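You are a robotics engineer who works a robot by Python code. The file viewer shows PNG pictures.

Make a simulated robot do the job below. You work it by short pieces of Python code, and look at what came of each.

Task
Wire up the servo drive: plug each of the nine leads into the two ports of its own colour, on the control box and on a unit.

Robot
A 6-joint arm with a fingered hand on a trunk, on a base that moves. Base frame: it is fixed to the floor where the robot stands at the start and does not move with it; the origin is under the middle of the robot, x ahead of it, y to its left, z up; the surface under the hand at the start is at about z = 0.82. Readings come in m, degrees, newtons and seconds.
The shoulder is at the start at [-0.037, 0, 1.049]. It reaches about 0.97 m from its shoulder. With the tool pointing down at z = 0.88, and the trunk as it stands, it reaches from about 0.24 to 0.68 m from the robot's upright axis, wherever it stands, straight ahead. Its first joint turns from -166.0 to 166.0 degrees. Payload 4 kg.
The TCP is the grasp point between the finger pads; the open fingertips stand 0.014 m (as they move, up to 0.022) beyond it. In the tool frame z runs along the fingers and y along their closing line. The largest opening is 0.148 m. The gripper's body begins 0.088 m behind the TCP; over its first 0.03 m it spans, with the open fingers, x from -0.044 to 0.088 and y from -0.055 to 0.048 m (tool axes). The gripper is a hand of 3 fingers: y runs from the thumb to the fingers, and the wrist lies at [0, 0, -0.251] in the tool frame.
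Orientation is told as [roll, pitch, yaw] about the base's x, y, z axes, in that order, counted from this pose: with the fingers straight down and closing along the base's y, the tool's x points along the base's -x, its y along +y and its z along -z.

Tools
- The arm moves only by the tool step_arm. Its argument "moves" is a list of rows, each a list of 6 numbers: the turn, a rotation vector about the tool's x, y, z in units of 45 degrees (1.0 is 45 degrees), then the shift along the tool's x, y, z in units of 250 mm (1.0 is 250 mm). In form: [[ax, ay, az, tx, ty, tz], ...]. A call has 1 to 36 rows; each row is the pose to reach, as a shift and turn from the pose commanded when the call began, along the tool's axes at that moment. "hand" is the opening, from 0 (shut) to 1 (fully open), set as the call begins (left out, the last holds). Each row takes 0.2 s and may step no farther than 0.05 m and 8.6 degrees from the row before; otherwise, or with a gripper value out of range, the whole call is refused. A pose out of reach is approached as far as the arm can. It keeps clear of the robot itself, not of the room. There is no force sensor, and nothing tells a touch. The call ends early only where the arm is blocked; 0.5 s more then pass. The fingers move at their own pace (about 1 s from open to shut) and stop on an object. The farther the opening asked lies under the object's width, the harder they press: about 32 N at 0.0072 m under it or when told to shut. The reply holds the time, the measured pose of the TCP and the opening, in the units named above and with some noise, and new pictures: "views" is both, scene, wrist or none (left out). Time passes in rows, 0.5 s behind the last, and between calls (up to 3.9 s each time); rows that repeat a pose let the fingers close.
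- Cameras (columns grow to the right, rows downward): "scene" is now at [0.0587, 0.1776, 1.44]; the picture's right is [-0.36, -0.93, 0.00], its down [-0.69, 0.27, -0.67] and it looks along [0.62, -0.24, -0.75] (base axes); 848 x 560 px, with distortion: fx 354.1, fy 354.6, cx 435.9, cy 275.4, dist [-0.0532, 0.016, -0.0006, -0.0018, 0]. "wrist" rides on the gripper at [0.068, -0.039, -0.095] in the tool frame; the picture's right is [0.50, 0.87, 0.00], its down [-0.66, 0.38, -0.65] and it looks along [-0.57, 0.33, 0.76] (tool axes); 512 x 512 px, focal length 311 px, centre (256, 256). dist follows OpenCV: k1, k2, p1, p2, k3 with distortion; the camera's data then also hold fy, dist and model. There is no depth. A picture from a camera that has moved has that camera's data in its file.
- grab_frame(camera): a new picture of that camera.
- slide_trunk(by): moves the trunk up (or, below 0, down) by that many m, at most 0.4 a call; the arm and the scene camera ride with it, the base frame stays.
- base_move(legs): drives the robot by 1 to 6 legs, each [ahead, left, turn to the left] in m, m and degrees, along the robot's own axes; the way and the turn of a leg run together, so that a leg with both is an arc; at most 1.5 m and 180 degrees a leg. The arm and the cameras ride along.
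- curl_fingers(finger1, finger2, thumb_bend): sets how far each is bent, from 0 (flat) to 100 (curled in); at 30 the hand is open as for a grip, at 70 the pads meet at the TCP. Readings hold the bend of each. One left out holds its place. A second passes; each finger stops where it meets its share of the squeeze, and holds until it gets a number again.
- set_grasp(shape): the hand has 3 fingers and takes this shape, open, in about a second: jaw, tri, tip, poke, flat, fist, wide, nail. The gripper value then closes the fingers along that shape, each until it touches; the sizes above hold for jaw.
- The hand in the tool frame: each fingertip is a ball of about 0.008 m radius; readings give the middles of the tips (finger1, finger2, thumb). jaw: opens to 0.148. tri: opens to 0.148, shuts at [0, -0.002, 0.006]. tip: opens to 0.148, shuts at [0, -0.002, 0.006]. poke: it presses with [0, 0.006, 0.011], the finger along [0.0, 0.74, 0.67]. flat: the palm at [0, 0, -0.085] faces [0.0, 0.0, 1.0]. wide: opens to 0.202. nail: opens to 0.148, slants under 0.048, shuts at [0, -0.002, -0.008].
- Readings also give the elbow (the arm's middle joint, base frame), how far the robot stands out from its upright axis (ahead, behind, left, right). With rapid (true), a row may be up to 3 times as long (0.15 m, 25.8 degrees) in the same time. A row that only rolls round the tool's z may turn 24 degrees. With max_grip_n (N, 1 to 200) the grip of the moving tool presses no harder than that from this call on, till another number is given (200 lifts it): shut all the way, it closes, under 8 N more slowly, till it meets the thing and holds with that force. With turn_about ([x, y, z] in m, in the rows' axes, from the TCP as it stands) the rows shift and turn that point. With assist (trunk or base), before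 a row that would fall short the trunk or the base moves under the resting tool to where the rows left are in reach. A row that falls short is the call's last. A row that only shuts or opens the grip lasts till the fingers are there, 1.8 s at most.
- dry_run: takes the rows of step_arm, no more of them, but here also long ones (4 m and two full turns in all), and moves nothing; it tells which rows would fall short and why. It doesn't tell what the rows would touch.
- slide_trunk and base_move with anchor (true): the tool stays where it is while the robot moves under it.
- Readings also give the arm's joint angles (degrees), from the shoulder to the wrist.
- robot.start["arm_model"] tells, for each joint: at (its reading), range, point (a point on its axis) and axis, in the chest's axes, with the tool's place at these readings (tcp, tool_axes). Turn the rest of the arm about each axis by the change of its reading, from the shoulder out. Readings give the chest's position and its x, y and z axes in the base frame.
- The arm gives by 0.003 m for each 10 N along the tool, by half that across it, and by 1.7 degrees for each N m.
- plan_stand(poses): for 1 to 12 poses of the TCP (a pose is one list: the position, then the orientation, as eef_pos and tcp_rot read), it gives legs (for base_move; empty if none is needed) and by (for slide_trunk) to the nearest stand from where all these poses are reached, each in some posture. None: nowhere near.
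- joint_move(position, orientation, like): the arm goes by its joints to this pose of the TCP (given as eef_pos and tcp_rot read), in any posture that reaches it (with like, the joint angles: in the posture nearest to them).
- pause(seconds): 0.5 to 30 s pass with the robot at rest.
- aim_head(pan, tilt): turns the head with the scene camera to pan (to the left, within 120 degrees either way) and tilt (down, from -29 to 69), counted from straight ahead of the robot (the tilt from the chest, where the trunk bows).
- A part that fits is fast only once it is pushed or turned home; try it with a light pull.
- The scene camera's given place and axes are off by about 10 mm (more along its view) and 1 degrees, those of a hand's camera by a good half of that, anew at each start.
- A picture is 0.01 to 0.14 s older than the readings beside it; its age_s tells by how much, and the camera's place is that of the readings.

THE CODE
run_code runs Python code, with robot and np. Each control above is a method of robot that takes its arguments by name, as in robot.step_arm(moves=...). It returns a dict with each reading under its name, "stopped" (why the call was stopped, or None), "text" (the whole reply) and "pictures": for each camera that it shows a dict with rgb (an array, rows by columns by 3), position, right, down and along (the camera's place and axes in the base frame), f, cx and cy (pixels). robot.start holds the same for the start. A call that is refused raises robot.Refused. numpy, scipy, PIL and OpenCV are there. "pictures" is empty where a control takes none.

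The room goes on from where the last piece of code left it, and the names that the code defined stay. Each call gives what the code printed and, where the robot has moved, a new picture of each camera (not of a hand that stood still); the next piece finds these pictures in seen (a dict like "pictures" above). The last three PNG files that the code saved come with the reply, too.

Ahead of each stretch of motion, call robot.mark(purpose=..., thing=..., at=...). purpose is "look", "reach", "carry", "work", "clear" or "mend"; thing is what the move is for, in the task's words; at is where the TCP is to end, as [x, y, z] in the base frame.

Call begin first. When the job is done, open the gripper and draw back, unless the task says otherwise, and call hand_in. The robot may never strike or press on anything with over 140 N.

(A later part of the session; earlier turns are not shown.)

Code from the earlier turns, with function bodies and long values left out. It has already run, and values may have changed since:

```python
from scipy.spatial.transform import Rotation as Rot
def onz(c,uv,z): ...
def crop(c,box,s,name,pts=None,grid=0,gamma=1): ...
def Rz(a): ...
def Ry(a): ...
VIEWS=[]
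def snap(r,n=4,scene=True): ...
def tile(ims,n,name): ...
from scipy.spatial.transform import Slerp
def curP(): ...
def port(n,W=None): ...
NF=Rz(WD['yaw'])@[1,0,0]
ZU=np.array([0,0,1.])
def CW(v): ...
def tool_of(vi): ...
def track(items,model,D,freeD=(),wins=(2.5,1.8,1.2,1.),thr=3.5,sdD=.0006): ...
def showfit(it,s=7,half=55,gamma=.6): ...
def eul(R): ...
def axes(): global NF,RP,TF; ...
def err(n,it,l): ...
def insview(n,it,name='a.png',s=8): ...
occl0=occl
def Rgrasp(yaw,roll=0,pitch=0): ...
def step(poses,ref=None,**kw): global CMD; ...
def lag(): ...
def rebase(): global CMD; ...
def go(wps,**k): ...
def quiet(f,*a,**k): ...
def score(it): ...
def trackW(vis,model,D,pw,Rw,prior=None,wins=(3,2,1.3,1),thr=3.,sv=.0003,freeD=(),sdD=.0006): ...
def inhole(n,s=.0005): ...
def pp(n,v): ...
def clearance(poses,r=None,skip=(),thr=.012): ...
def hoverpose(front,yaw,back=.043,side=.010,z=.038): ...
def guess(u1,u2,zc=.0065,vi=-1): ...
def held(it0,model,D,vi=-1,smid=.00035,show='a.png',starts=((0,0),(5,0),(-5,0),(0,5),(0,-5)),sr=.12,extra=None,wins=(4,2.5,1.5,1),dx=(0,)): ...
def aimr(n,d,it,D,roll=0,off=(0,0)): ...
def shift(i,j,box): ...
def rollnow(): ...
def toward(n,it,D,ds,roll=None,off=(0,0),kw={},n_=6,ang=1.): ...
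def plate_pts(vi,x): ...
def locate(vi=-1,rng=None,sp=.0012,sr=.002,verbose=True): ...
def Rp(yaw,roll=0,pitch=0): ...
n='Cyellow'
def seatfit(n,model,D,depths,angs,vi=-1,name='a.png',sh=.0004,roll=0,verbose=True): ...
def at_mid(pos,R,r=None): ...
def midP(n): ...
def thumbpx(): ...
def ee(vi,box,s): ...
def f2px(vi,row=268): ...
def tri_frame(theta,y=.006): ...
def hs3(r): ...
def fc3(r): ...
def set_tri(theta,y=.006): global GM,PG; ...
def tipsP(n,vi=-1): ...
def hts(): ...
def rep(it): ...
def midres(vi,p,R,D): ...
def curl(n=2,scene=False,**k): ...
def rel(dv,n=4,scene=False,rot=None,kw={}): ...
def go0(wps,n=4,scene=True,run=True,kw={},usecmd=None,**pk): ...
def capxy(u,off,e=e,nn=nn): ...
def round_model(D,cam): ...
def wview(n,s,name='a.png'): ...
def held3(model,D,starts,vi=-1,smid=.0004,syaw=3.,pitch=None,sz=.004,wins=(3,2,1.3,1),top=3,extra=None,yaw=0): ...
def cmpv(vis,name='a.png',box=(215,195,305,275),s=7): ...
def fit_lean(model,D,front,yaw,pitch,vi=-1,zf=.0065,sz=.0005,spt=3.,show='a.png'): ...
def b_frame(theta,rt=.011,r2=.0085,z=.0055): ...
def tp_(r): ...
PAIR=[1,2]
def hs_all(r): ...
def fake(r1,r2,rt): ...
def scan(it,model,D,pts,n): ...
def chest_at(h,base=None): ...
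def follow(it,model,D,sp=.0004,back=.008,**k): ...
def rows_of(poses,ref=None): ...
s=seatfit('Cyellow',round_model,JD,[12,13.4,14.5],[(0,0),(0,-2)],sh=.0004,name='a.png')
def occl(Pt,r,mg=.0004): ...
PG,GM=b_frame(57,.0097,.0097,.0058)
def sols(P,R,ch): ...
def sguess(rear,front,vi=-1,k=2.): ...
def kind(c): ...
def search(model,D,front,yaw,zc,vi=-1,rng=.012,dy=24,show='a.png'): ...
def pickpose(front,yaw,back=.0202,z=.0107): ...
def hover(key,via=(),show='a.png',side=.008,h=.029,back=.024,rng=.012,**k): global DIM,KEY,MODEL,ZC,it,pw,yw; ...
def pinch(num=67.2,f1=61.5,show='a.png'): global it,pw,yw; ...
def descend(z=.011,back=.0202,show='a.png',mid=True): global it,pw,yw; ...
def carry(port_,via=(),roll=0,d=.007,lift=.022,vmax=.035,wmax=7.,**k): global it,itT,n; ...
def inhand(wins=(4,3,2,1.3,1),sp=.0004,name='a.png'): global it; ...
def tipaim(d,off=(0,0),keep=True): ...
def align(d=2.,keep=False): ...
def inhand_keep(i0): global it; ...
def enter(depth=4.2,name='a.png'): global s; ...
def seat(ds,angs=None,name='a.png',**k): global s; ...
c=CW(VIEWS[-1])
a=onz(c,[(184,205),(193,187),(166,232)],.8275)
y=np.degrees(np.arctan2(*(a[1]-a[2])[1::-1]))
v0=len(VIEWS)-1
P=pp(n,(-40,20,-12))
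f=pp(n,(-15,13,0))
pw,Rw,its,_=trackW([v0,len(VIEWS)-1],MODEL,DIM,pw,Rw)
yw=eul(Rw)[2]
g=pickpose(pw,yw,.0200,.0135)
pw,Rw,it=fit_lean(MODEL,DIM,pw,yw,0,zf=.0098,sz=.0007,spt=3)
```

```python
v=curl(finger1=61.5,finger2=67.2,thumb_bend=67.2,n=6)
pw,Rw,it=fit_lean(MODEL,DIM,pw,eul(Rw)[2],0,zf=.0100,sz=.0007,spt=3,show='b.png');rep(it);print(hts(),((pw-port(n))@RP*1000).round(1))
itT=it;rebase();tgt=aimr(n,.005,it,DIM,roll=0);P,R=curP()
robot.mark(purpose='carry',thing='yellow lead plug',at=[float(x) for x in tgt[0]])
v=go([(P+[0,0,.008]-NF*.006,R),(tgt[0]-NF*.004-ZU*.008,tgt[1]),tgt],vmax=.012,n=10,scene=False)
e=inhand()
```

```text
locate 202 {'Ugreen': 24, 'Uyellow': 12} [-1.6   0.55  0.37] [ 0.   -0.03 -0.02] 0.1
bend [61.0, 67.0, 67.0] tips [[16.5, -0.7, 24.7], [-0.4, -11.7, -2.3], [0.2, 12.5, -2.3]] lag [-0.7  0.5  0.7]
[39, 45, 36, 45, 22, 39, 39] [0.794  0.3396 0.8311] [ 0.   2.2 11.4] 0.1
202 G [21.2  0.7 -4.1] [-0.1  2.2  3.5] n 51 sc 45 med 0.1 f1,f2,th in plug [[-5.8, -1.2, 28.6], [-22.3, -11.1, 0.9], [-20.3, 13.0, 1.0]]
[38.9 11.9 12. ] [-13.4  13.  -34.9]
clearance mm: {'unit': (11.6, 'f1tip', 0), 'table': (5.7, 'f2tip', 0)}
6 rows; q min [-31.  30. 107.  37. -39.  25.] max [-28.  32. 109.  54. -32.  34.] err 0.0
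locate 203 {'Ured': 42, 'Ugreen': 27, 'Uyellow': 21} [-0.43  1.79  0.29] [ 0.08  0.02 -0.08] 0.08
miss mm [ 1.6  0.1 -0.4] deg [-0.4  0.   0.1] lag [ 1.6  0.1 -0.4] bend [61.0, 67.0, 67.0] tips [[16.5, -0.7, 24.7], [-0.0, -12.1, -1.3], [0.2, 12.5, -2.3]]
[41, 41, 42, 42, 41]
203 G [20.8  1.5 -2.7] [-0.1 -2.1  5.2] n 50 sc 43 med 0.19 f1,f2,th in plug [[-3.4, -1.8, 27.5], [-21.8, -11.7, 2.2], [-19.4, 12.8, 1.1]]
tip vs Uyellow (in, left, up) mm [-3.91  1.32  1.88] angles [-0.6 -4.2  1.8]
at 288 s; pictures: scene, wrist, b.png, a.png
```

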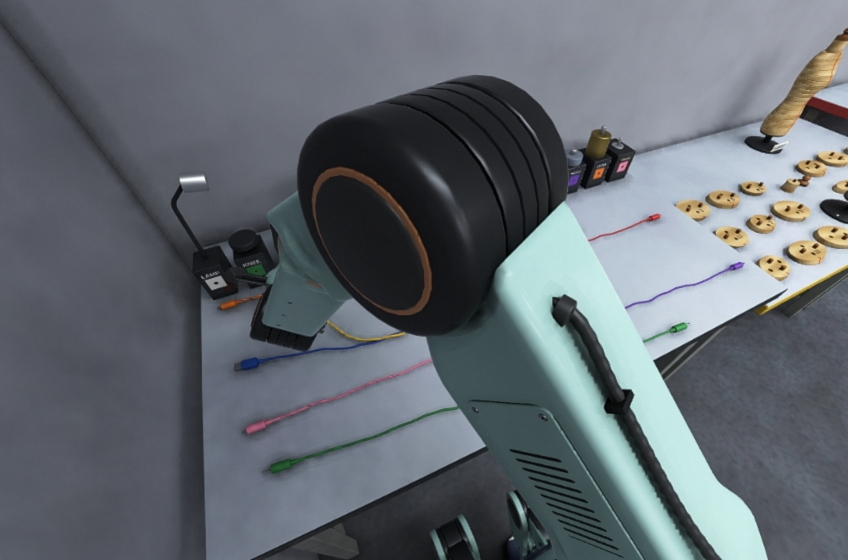

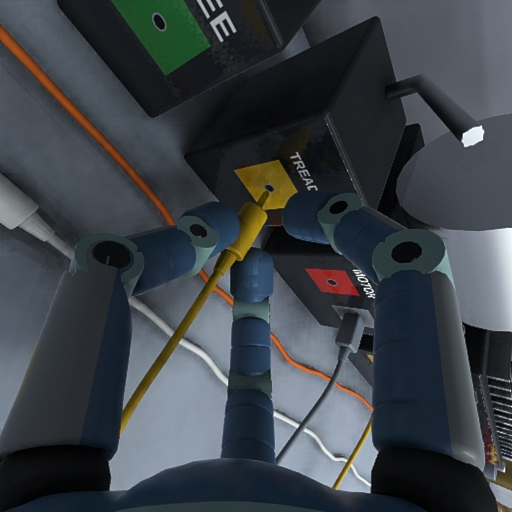

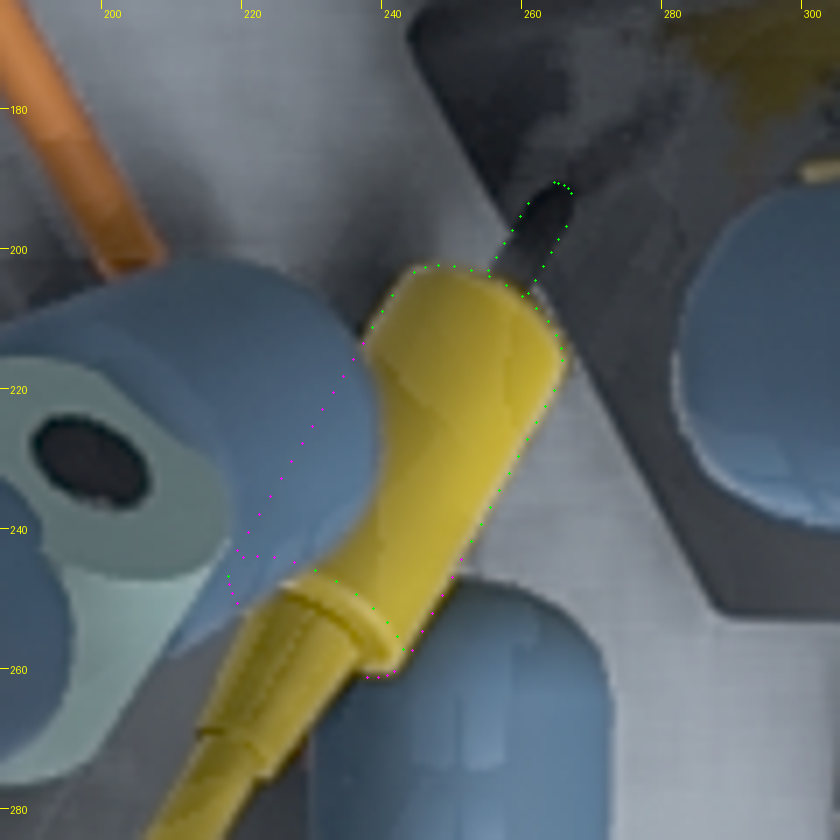

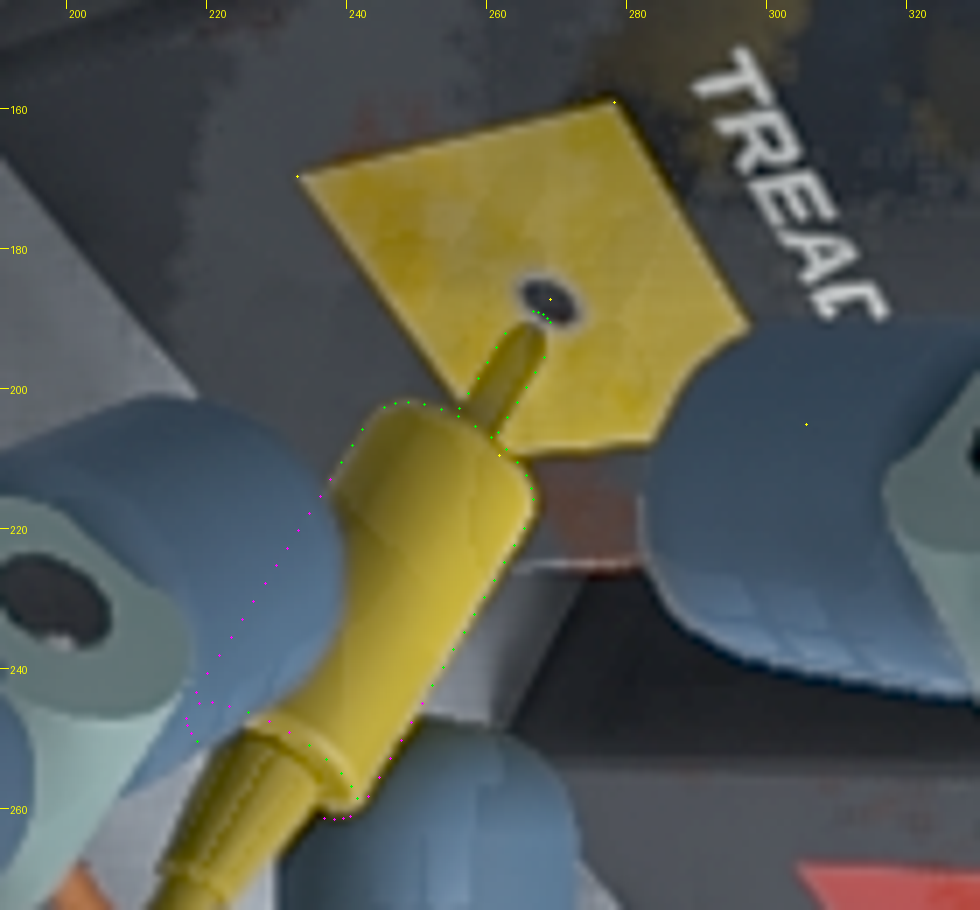

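```python
def occl(Pt,r,mg=.0004):
    vi=[k for k,w in enumerate(VIEWS) if w['r'] is r][0];tp,tR=tool_of(vi);Pw=tp+Pt@tR.T;o=CW(VIEWS[vi])['position'];m=occl0(Pt,r,mg)|((Pw-port('Cgrey'))@NF>.0005)
    if n[1:] not in('blue','grey'):
        d=Pw-o;t=((port(n)-o)@NF)/(d@NF);h=np.linalg.norm(o+d*t[:,None]-port(n),axis=1);m|=(t>0)&(t<1.25)&(h<kind(n[1:])[1]['r']+.0024)&(np.linalg.norm(Pw-port(n),axis=1)<.012)&(np.linalg.norm(Pw-port(n),axis=1)>0)&MASKTIP(len(Pt))
    return m
def MASKTIP(k):
    m=np.zeros(k,bool)
    if k==81: m[16:22]=m[38:44]=m[68:73]=True
    return m
def inhand(wins=(3,2,1.3,1),sp=.0004,sr=.06,name='a.png',ref=None):
    global it
    ref=ref or itT;T0=np.array(VIEWS[ref['vi']]['r']['fingertips'])[PAIR].mean(0);pv=(T0-ref['p'])@ref['R'];B=[];vi=len(VIEWS)-1;R0=ref['R']
    for pt,yw_ in[(0,0),(6,0),(-6,0),(0,5),(0,-5)]:
        R=R0@Rz(yw_)@Ry(pt);p=T0-R@pv
        def pr(q,S): return np.r_[(q+S@pv-T0)/sp,Rot.from_matrix(R0.T@S).as_rotvec()/[.02 if DIM.get('round') else .08,sr,sr*.6]]
        i=dict(vi=vi,p=p,R=R,prior=pr);track([i],MODEL,DIM,wins=wins);i['sc']=score(i)-.5*np.sum(pr(i['p'],i['R'])**2);B.append(i)
    it=max(B,key=lambda i:i['sc']);print([round(b['sc']) for b in B]);rep(it);e=err(n,it,DIM['l']);insview(n,it,name,s=7);return e
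e=inhand()
```

```text
[39, 33, 38, 39, 38]
203 G [21.3  0.9 -3.5] [-0.1  0.7  3.5] n 47 sc 39 med 0.13 f1,f2,th in plug [[-5.2, -1.4, 28.1], [-22.1, -11.7, 1.9], [-20.3, 12.9, 0.9]]
tip vs Uyellow (in, left, up) mm [-3.36  0.36  0.5 ] angles [-0.5 -1.5  0.2]
at 288 s; pictures: a.png
```

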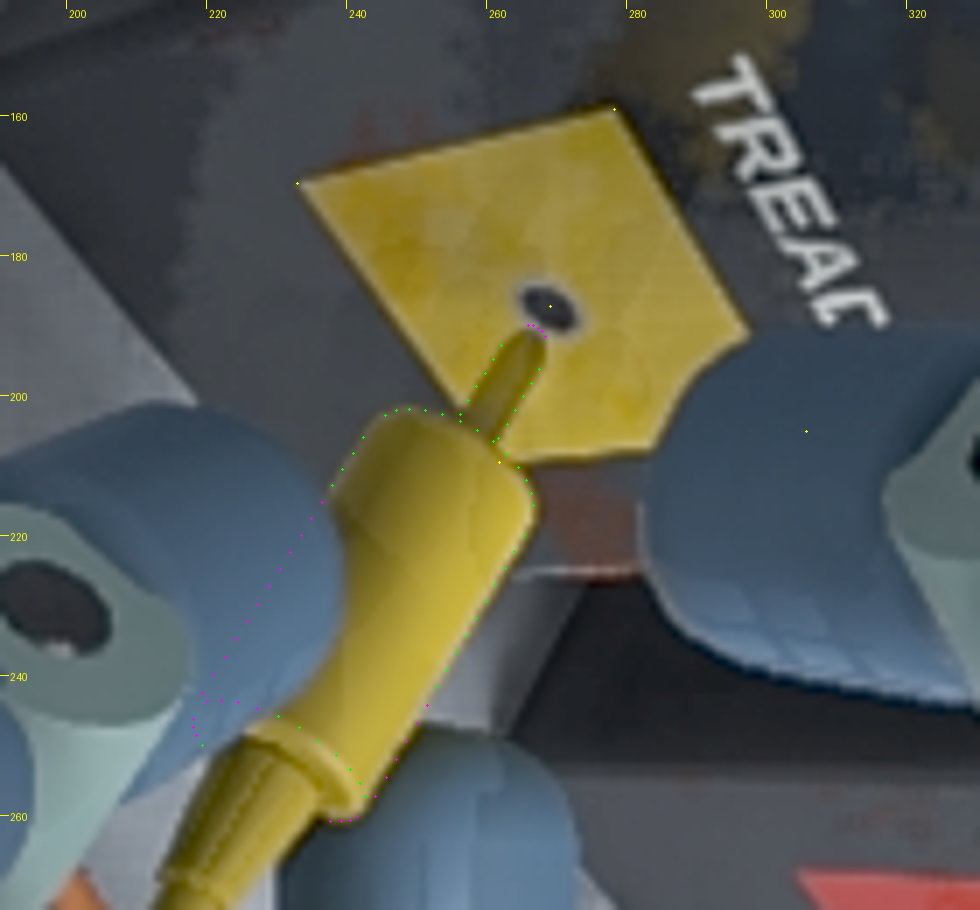

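```python
robot.mark(purpose='work',thing='yellow lead plug',at=[float(x) for x in pp(n,(-31,0,-5))])
enter(3.8)
```

```text
locate 204 {'Ured': 43, 'Ugreen': 28, 'Uyellow': 12} [-0.28  0.72  0.97] [ 0.03 -0.01  0.02] 0.09
moved [7.33 0.6  1.1 ] asked [ 7.96 -0.31 -0.7 ] lag [0.9 1.  1.4] tips [[16.5, -0.7, 24.7], [-0.0, -12.1, -1.3], [0.2, 12.5, -2.3]]
if rigid [4.  1.  1.6] [-0.5 -1.4  0.2]
score 31 med 0.15 depth 3.7 ang [-0.6 -3.4  1.9] rear [-35.8  -1.   -2.1] hole [0.2 0.1]
score 29 med 0.18 depth 3.2 ang [-0.5 -0.8 -0.6] rear [-36.4   0.5  -0.4] hole [0.1 0. ]
tips [[-15.3, -0.2, 29.2], [-31.5, -10.8, 2.7], [-29.8, 13.8, 1.6]]
204 G [21.1 -0.2 -5.2] [-0.1 -1.3  5.3] n 39 sc 31 med 0.15 f1,f2,th in plug [[-3.9, -0.2, 30.0], [-22.0, -10.0, 4.4], [-19.5, 14.5, 3.4]]
at 289 s; pictures: scene, wrist, a.png
```

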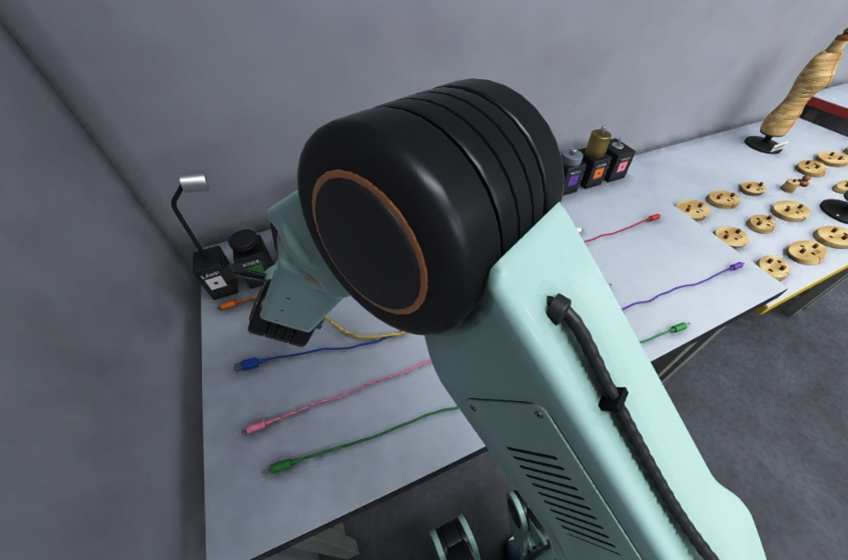

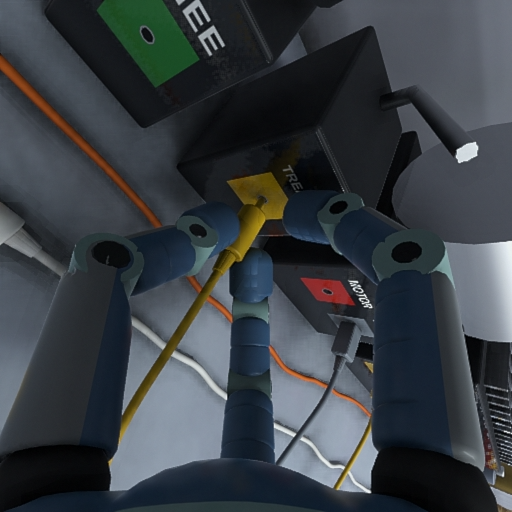

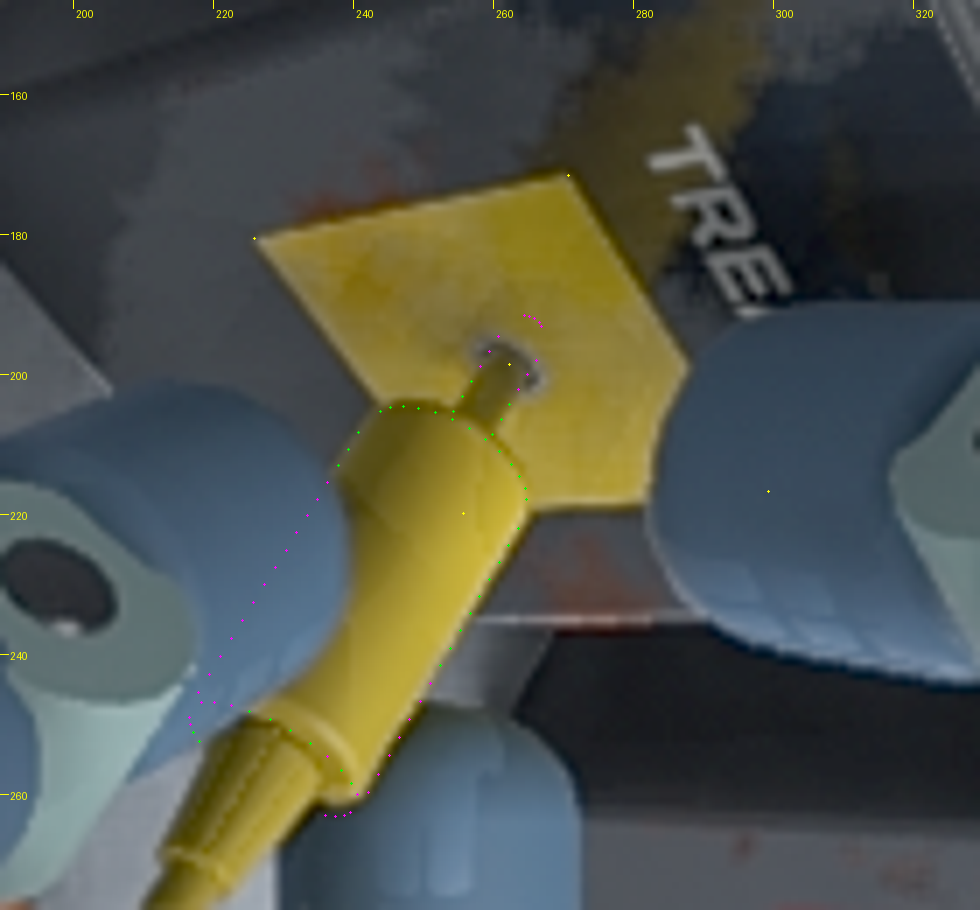

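```python
def letgo(f1=60.5,num=63.5,ds=(2.5,4)):
    v=curl(finger1=f1,finger2=num,thumb_bend=num,n=8);seat(list(ds),[(0,-6),(0,-12),(5,-12),(-5,-8)]);print('PG',((curP()[0]-port(n))@RP*1000).round(1),eul(RP.T@curP()[1]@GM.T))
letgo()
```

```text
locate 205 {'Ured': 43, 'Ugreen': 30, 'Uyellow': 13} [-0.27  0.37  0.53] [ 0.06  0.01 -0.04] 0.08
bend [60.0, 63.0, 62.0] tips [[17.6, 0.4, 25.7], [-3.5, -19.0, -6.4], [-3.9, 19.2, -4.7]] lag [1.8 1.2 1.5]
score 51 med 0.31 depth 3.7 ang [  0.7 -13.7   1.9] rear [-34.8  -1.   -8.7] hole [ 0.1 -0.2]
score 51 med 0.30 depth 3.7 ang [ -0.4 -13.7   1.9] rear [-34.8  -1.   -8.7] hole [ 0.1 -0.2]
score 51 med 0.30 depth 3.7 ang [ -0.4 -13.7   1.9] rear [-34.8  -1.   -8.6] hole [ 0.1 -0.2]
tips [[-13.2, 1.0, 30.4], [-34.3, -17.4, -2.4], [-32.5, 20.8, -0.9]]
205 G [20.4 -0.3 -7.3] [  1.2 -11.6   5.2] n 65 sc 51 med 0.31 f1,f2,th in plug [[4.0, 1.6, 32.8], [-24.8, -16.3, 6.3], [-21.5, 21.7, 6.6]]
PG [-29.9   1.4   4. ] [-0.3 -2.1 -3.4]
at 290 s; pictures: scene, wrist, a.png
```

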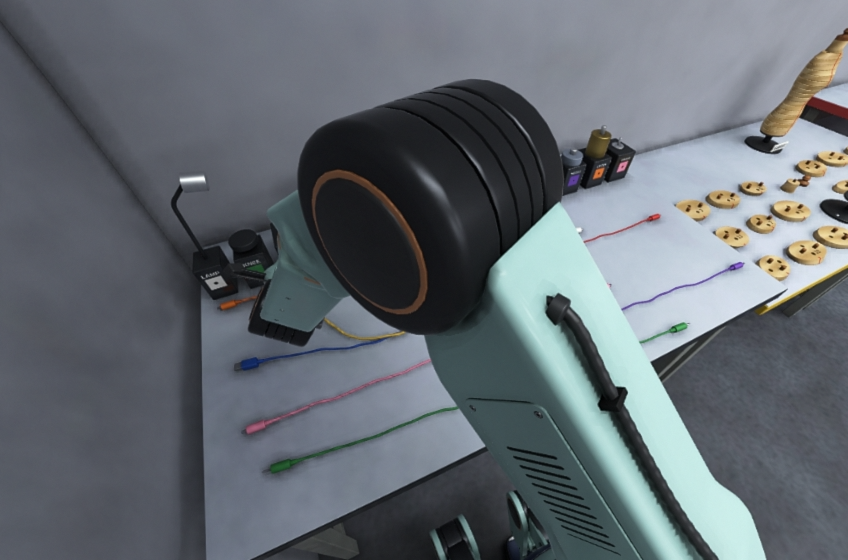

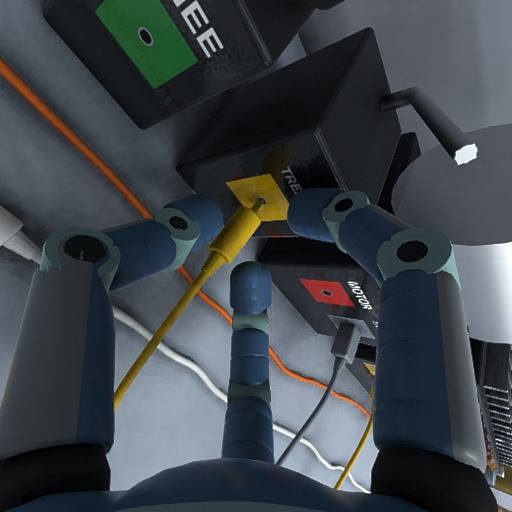

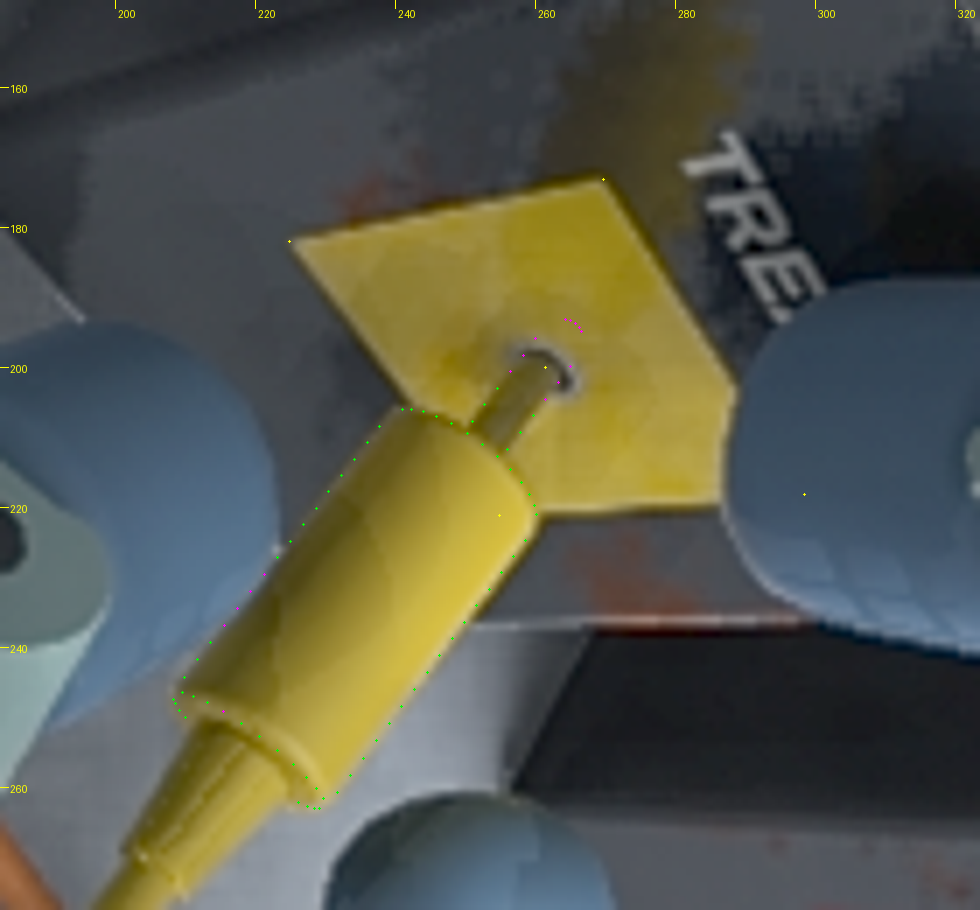

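```python
ROLL=0
def cradle(back=8.3,below=6.0,f1=60.5):
    rebase();P,R=curP();Q=RP.T@s['Rw'];ax=Q[:,0];dn=RP.T@Rp(0,ROLL)@GM[2];dn=dn-ax*(dn@ax);dn/=np.linalg.norm(dn)
    g=s['rear']-ax*back-dn*below;p0=(P-port(n))@RP*1000;R1=Rp(0,ROLL);sl=Slerp([0,1],Rot.from_matrix([R,R1]))
    poses=[(pp(n,p0+(g-p0)*np.array(w)),sl(w[0]).as_matrix()) for w in[(.5,.5,.15),(.9,.9,.5),(1,1,.85),(1,1,1)]]
    clearance(poses,skip=(n,),thr=.004)
    r=step(poses,max_grip_n=40);snap(r,4,False);locate(verbose=False);print('PG',((curP()[0]-port(n))@RP*1000).round(1),'aim',g.round(1))
    d=s['depth'];quiet(seat,[d],name=None);print('plug',s['rear'].round(1),round(s['depth'],1),round(s['sc']))
    assert s['sc']>25 or not DIM.get('round')
    v=curl(finger1=f1,finger2=70.5,thumb_bend=70.5,n=6);a=eul(RP.T@s['Rw']);seat([d],[(a[2],a[1]+5),(a[2],a[1])],verbose=False)
cradle()
```

```text
clearance mm: {}
PG [-43.   -1.5 -17.6] aim [-41.4  -1.2 -16.5]
plug [-35.3  -0.3  -7.5] 3.5 39
locate 207 {'Ured': 17, 'Ugreen': 16, 'Uyellow': 19} [0.86 0.38 0.02] [ 0.05  0.03 -0.05] 0.06
bend [60.0, 69.0, 70.0] tips [[17.3, 0.2, 26.1], [1.0, -7.2, 0.0], [0.8, 6.2, 0.6]] lag [-1.7 -0.2 -1.1]
score 45 med 0.18 depth 2.7 ang [ 0.3 -7.1 -2. ] rear [-36.6   1.3  -5. ] hole [ 0.  -0.4]
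tips [[-25.8, -1.3, 8.6], [-42.1, -8.6, -17.5], [-42.2, 4.7, -16.9]]
207 G [32.5  1.9 15.8] [ 0.2 -7.1 -2. ] n 54 sc 45 med 0.18 f1,f2,th in plug [[-13.7, -2.2, 12.1], [-32.8, -10.2, -11.8], [-33.4, 3.2, -11.1]]
at 292 s; pictures: scene, wrist, a.png
```

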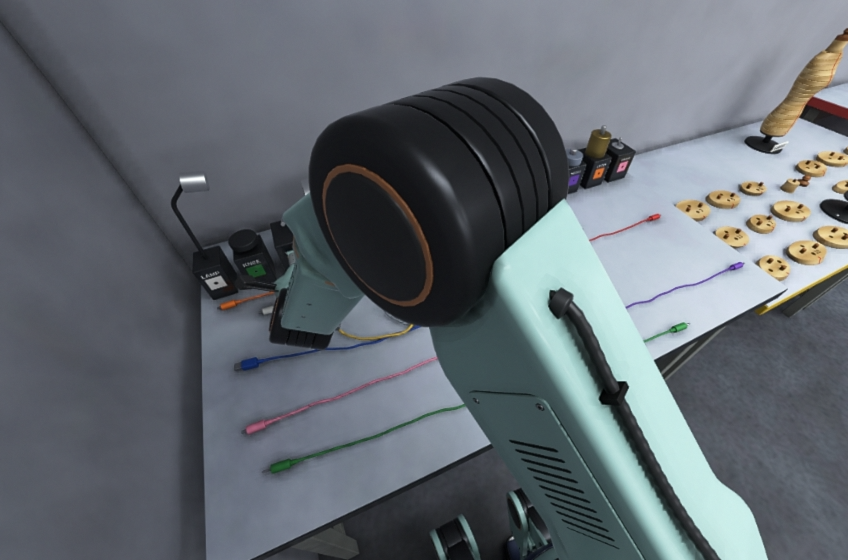

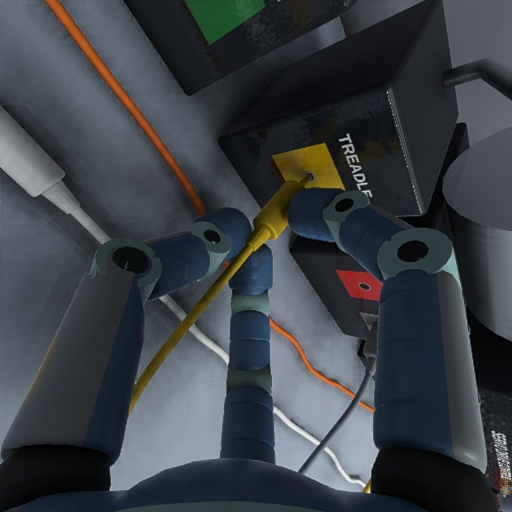

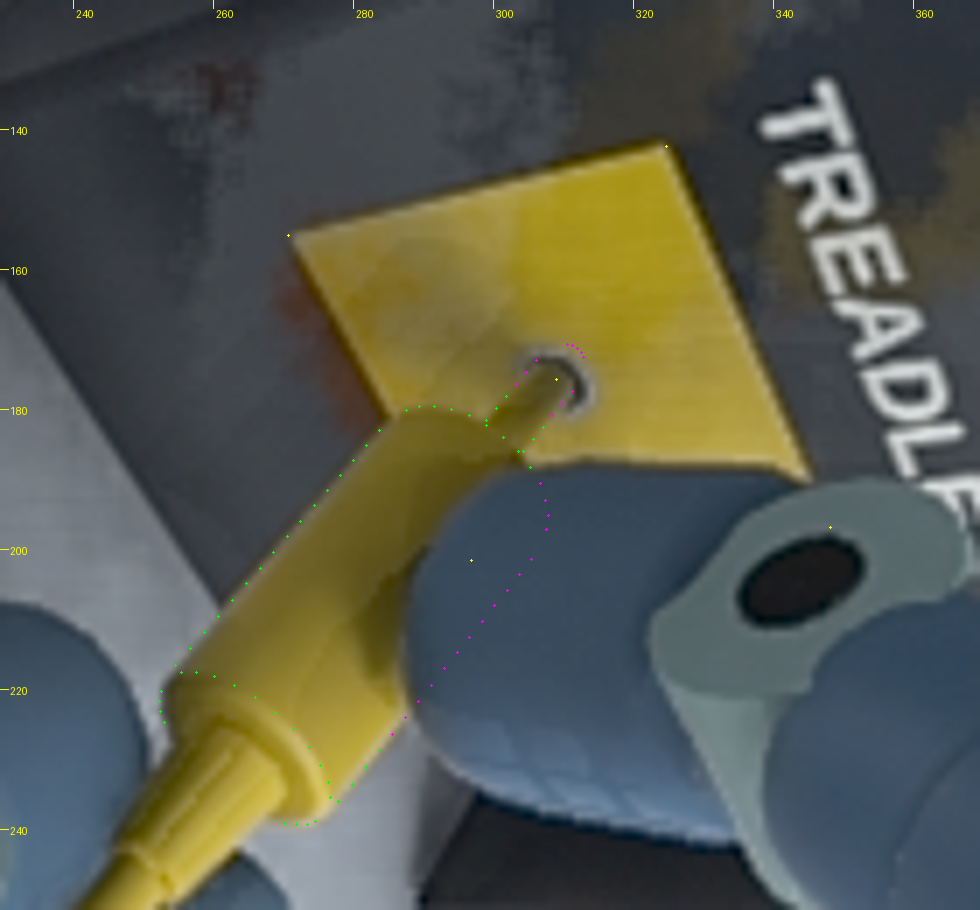

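```python
def level(x=None,z=-6.8,y=0):
    x=-(DIM['L']+DIM['l']-3.6e-3)*1000-5.6 if x is None else x
    P,R=curP();p0=(P-port(n))@RP*1000;o=RP.T@Rp(0,ROLL)@GM[2]*z+[x,y,0];d=o-p0+lag()*.5
    v=rel([tuple(d*.4),tuple(d*.85),tuple(d)],n=4);quiet(seat,[s['depth'],3.5],[(0,0),(0,4),(3,2),(-3,2)],name=None);rep(s);print('plug',s['rear'].round(1),round(s['depth'],1),'PG',((curP()[0]-port(n))@RP*1000).round(1))
def cage(f1=65.5):
    im0=insview(n,s,None,s=6);v=curl(finger1=f1,finger2=70.5,thumb_bend=70.5,n=6);seat([s['depth'],s['depth']+1.5],[(0,0),(0,3),(0,-3)],name=None,verbose=False);print('PG',((curP()[0]-port(n))@RP*1000).round(1));tile([im0,insview(n,s,None,s=6)],2,'a.png')
level();insview(n,s,'a.png')
```

```text
locate 208 {'Ured': 27, 'Ugreen': 19, 'Uyellow': 17} [-0.86 -0.57 -0.46] [ 0.04  0.05 -0.12] 0.1
moved [ 0.7   0.39 10.05] asked [ 0.59  1.33 10.17] lag [-1.6 -1.2 -1.2] tips [[17.3, 0.2, 26.1], [1.0, -7.2, 0.0], [0.8, 6.2, 0.6]]
208 G [31.3  1.1  8.7] [-0.2  4.9 -0.2] n 49 sc 43 med 0.13 f1,f2,th in plug [[-15.4, -1.0, 16.2], [-29.4, -8.4, -11.2], [-29.7, 5.0, -10.6]]
plug [-37.2   0.1   3.4] 2.3 PG [-42.3  -1.   -7.5]
at 293 s; pictures: scene, wrist, a.png
```

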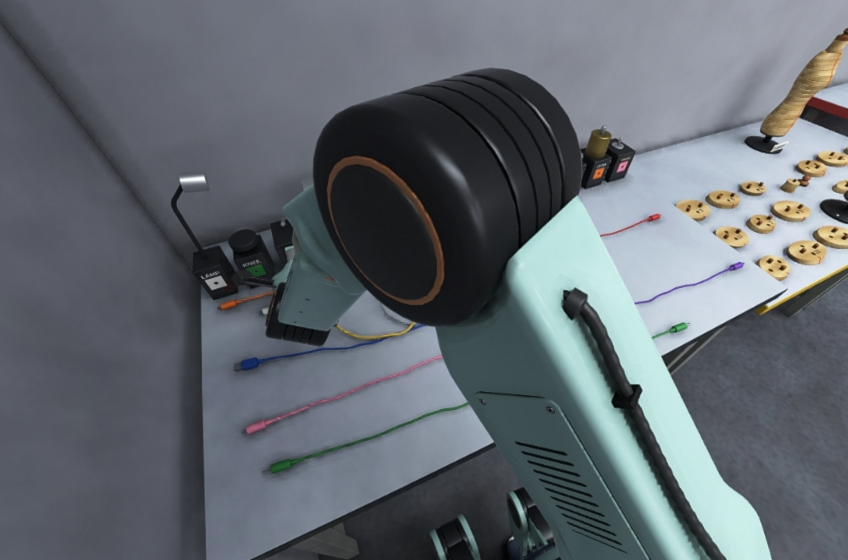

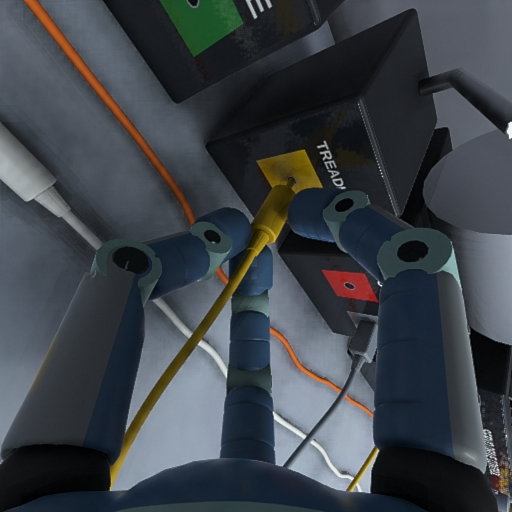

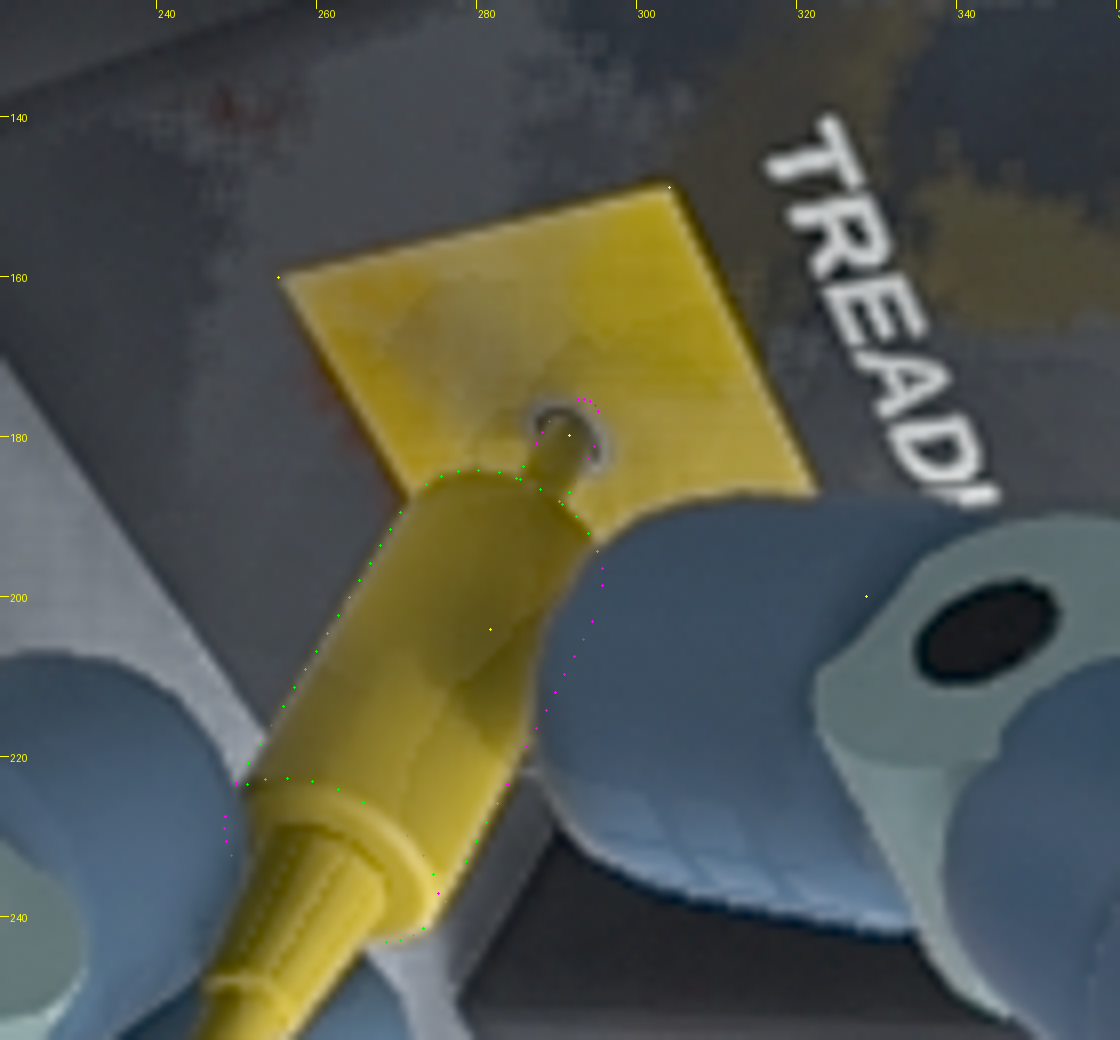

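```python
v=rel([(1.8,.6,-.5)],n=4);quiet(seat,[2.3,3.5],[(0,4)],name=None);print('plug',s['rear'].round(1),round(s['depth'],1),'PG',((curP()[0]-port(n))@RP*1000).round(1))
cage(65.5)
```

```text
locate 209 {'Ured': 27, 'Ugreen': 21, 'Uyellow': 15} [0.89 1.74 0.15] [ 0.07 -0.03 -0.01] 0.05
moved [ 1.99  0.87 -0.91] asked [ 1.8  0.6 -0.5] lag [-1.4 -0.9 -1.6] tips [[17.3, 0.2, 26.1], [1.0, -7.2, 0.0], [0.8, 6.2, 0.6]]
plug [-36.9  -0.5   3.9] 2.5 PG [-40.4  -0.2  -8.4]
locate 210 {'Ured': 14, 'Ugreen': 21, 'Uyellow': 19} [-0.37  0.38  1.03] [ 0.03  0.03 -0.03] 0.08
bend [64.0, 69.0, 69.0] tips [[14.2, -1.2, 19.0], [-0.4, -6.9, -0.8], [0.3, 8.7, -1.1]] lag [-1.2 -1.1 -0.8]
score 38 med 0.15 depth 2.3 ang [0.  0.7 0. ] rear [-37.3   0.1   0.5] hole [0.1 0.1]
tips [[-26.0, -1.6, 11.4], [-40.5, -7.3, -8.4], [-39.9, 8.3, -8.6]]
210 G [29.   0.5  7.7] [-0.2  0.8 -0. ] n 44 sc 38 med 0.15 f1,f2,th in plug [[-15.0, -1.8, 11.1], [-29.3, -7.4, -9.0], [-28.6, 8.2, -9.2]]
PG [-40.2  -0.4  -7.6]
at 295 s; pictures: scene, wrist, a.png
```

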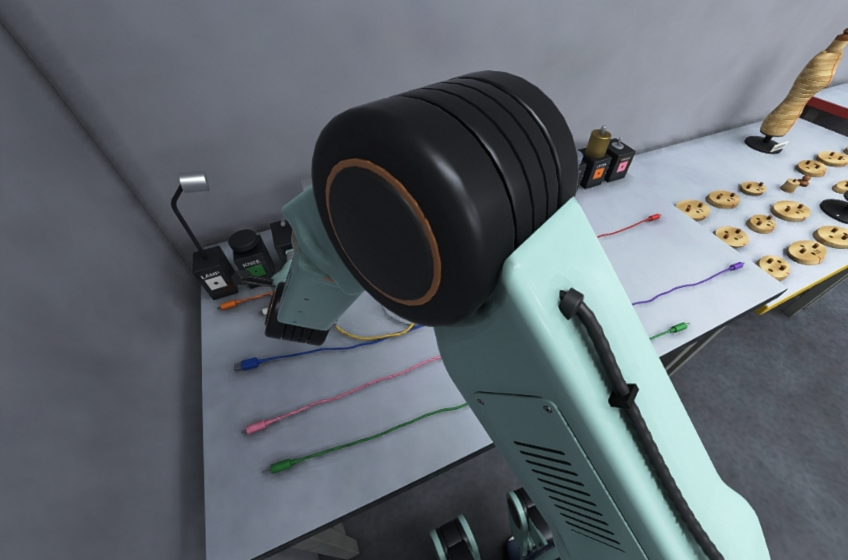

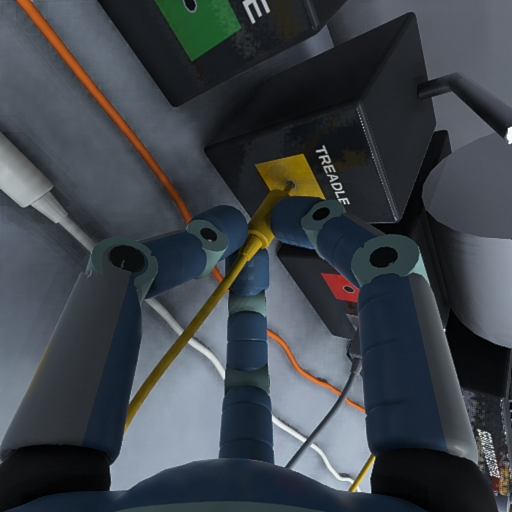

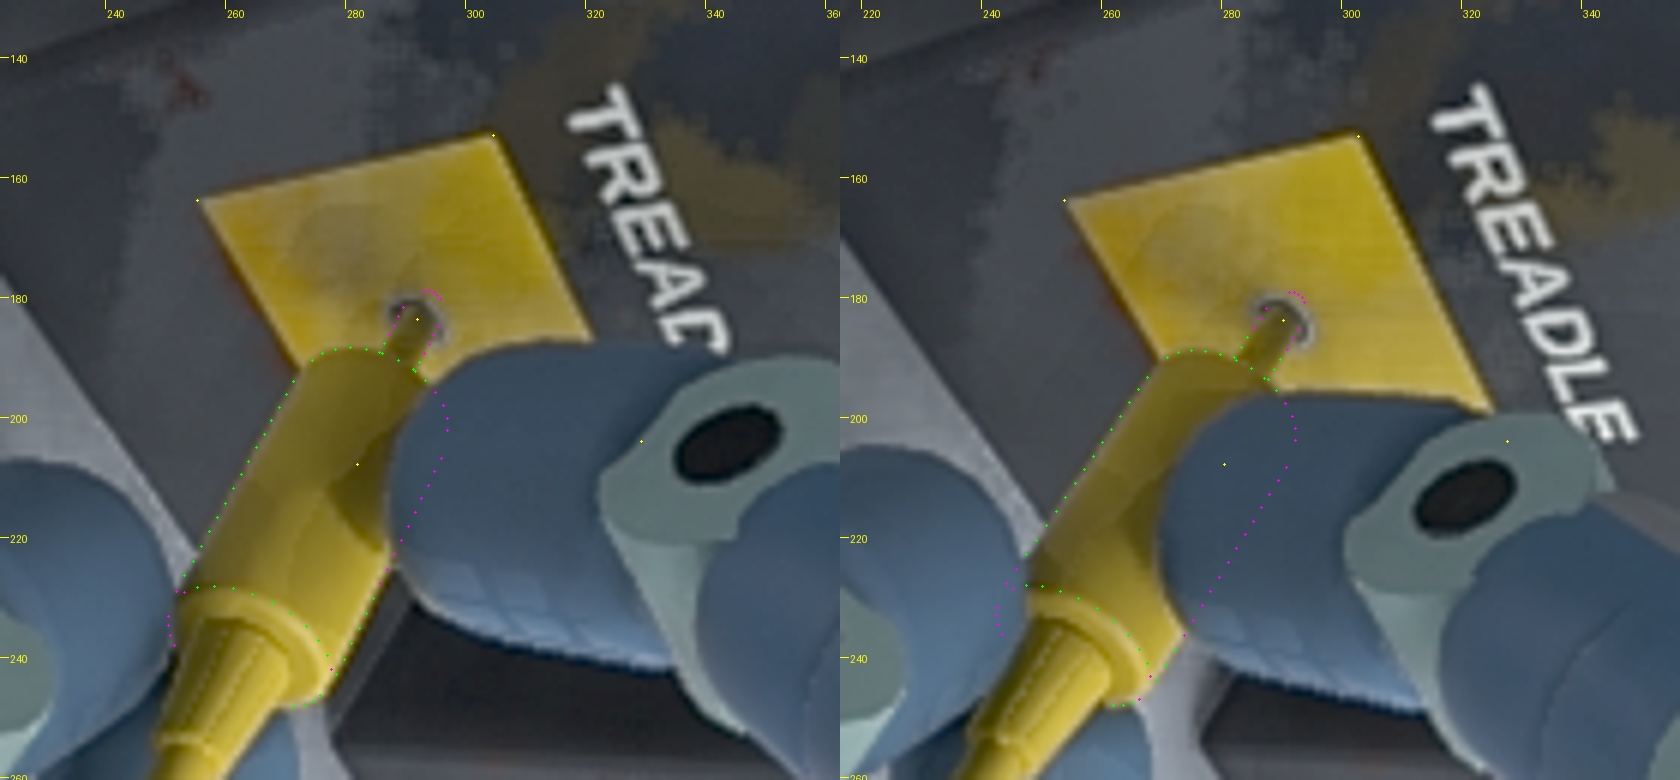

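```python
def push(dv,ds,name='a.png'):
    im0=insview(n,s,None,s=6);rel(dv,n=8);seat(ds,[(0,0),(0,-4),(3,0),(-3,0)],name=None);print('PG',((curP()[0]-port(n))@RP*1000).round(1));tile([im0,insview(n,s,None,s=6)],2,name)
cage(66.8)
```

```text
locate 211 {'Ured': 14, 'Ugreen': 21, 'Uyellow': 19} [-0.46  0.41  1.03] [ 0.03  0.03 -0.03] 0.09
bend [63.0, 69.0, 70.0] tips [[14.2, -1.2, 19.0], [-0.1, -8.3, 0.1], [1.0, 6.5, 0.2]] lag [-1.7 -1.1 -0.9]
score 39 med 0.08 depth 2.4 ang [0.  2.1 2. ] rear [-37.1  -1.3   1.5] hole [-0.   0.2]
tips [[-26.5, -1.6, 11.2], [-40.8, -8.7, -7.7], [-39.7, 6.2, -7.5]]
211 G [29.8 -0.   8.3] [-0.2  2.2  1.9] n 43 sc 39 med 0.08 f1,f2,th in plug [[-16.0, -0.7, 10.1], [-29.8, -7.2, -9.4], [-28.2, 7.5, -9.1]]
PG [-40.7  -0.4  -7.7]
at 296 s; pictures: scene, wrist, a.png
```

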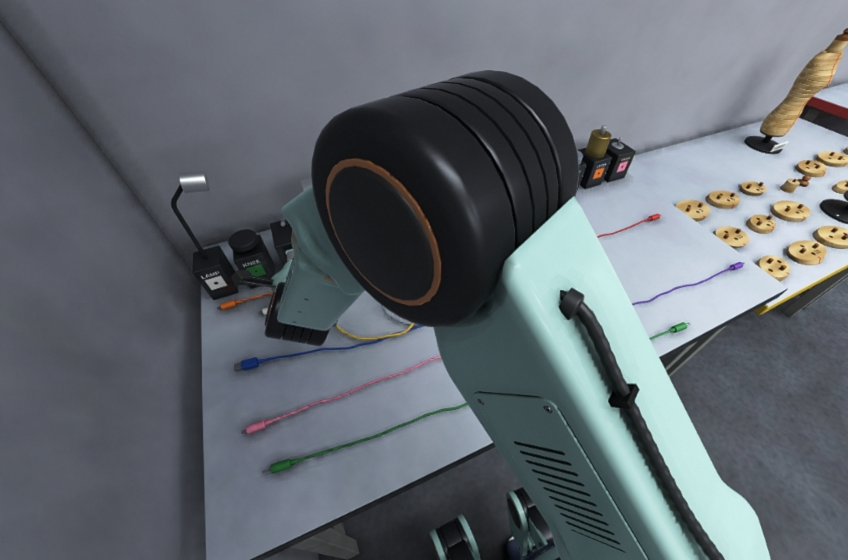

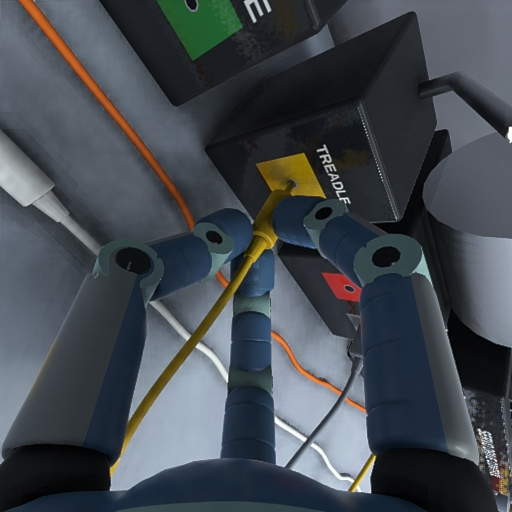

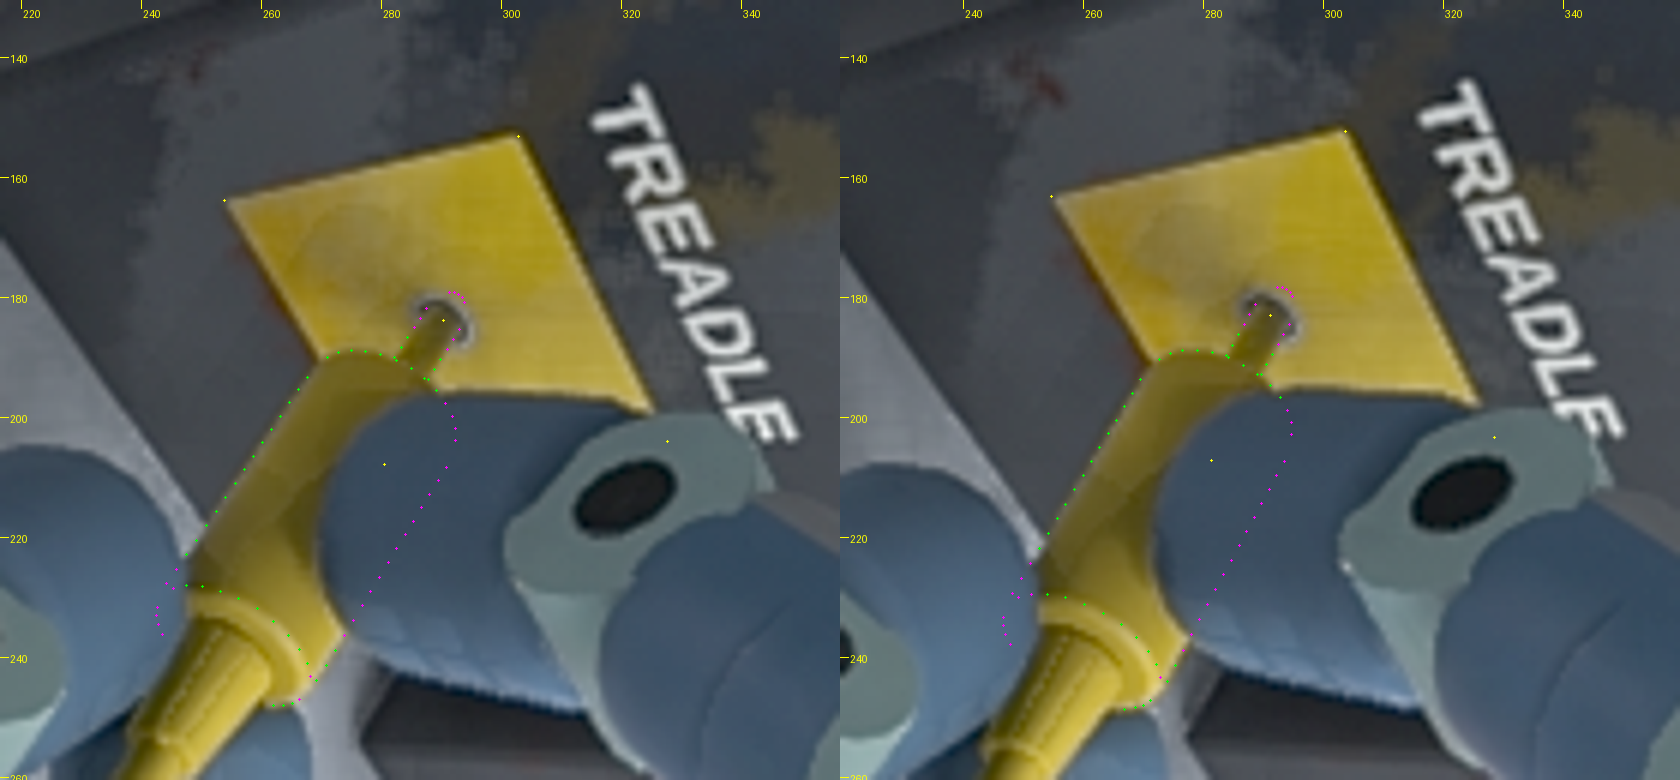

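```python
push([(2,.8,.8),(5,1.2,1.5)],[2.5,4,5.5,7])
```

```text
locate 212 {'Ured': 12, 'Ugreen': 23, 'Uyellow': 21} [0.99 0.17 0.48] [ 0.04  0.03 -0.04] 0.06
moved [3.03 1.35 1.28] asked [5.  1.2 1.5] lag [-3.7 -0.9 -1.1] tips [[12.2, -0.2, 17.8], [-0.4, -5.5, -2.1], [0.2, 9.9, -2.0]]
score 32 med 0.16 depth 4.5 ang [ 0.  -0.  -4.1] rear [-35.    2.8  -0. ] hole [ 0.3 -0. ]
score 32 med 0.16 depth 4.5 ang [ 0.  -0.  -4.1] rear [-35.    2.8  -0. ] hole [0.3 0. ]
score 32 med 0.17 depth 4.7 ang [ 0.1 -0.2 -3.8] rear [-34.8   2.6  -0.2] hole [ 0.3 -0.1]
tips [[-25.5, 0.8, 11.4], [-38.1, -4.5, -8.6], [-37.5, 10.9, -8.4]]
212 G [28.9 -0.1  6.4] [-0.2 -0.  -4.2] n 39 sc 33 med 0.16 f1,f2,th in plug [[-16.6, -1.3, 11.4], [-28.8, -7.5, -8.5], [-29.3, 7.9, -8.4]]
PG [-37.7   1.   -6.5]
at 297 s; pictures: scene, wrist, a.png
```

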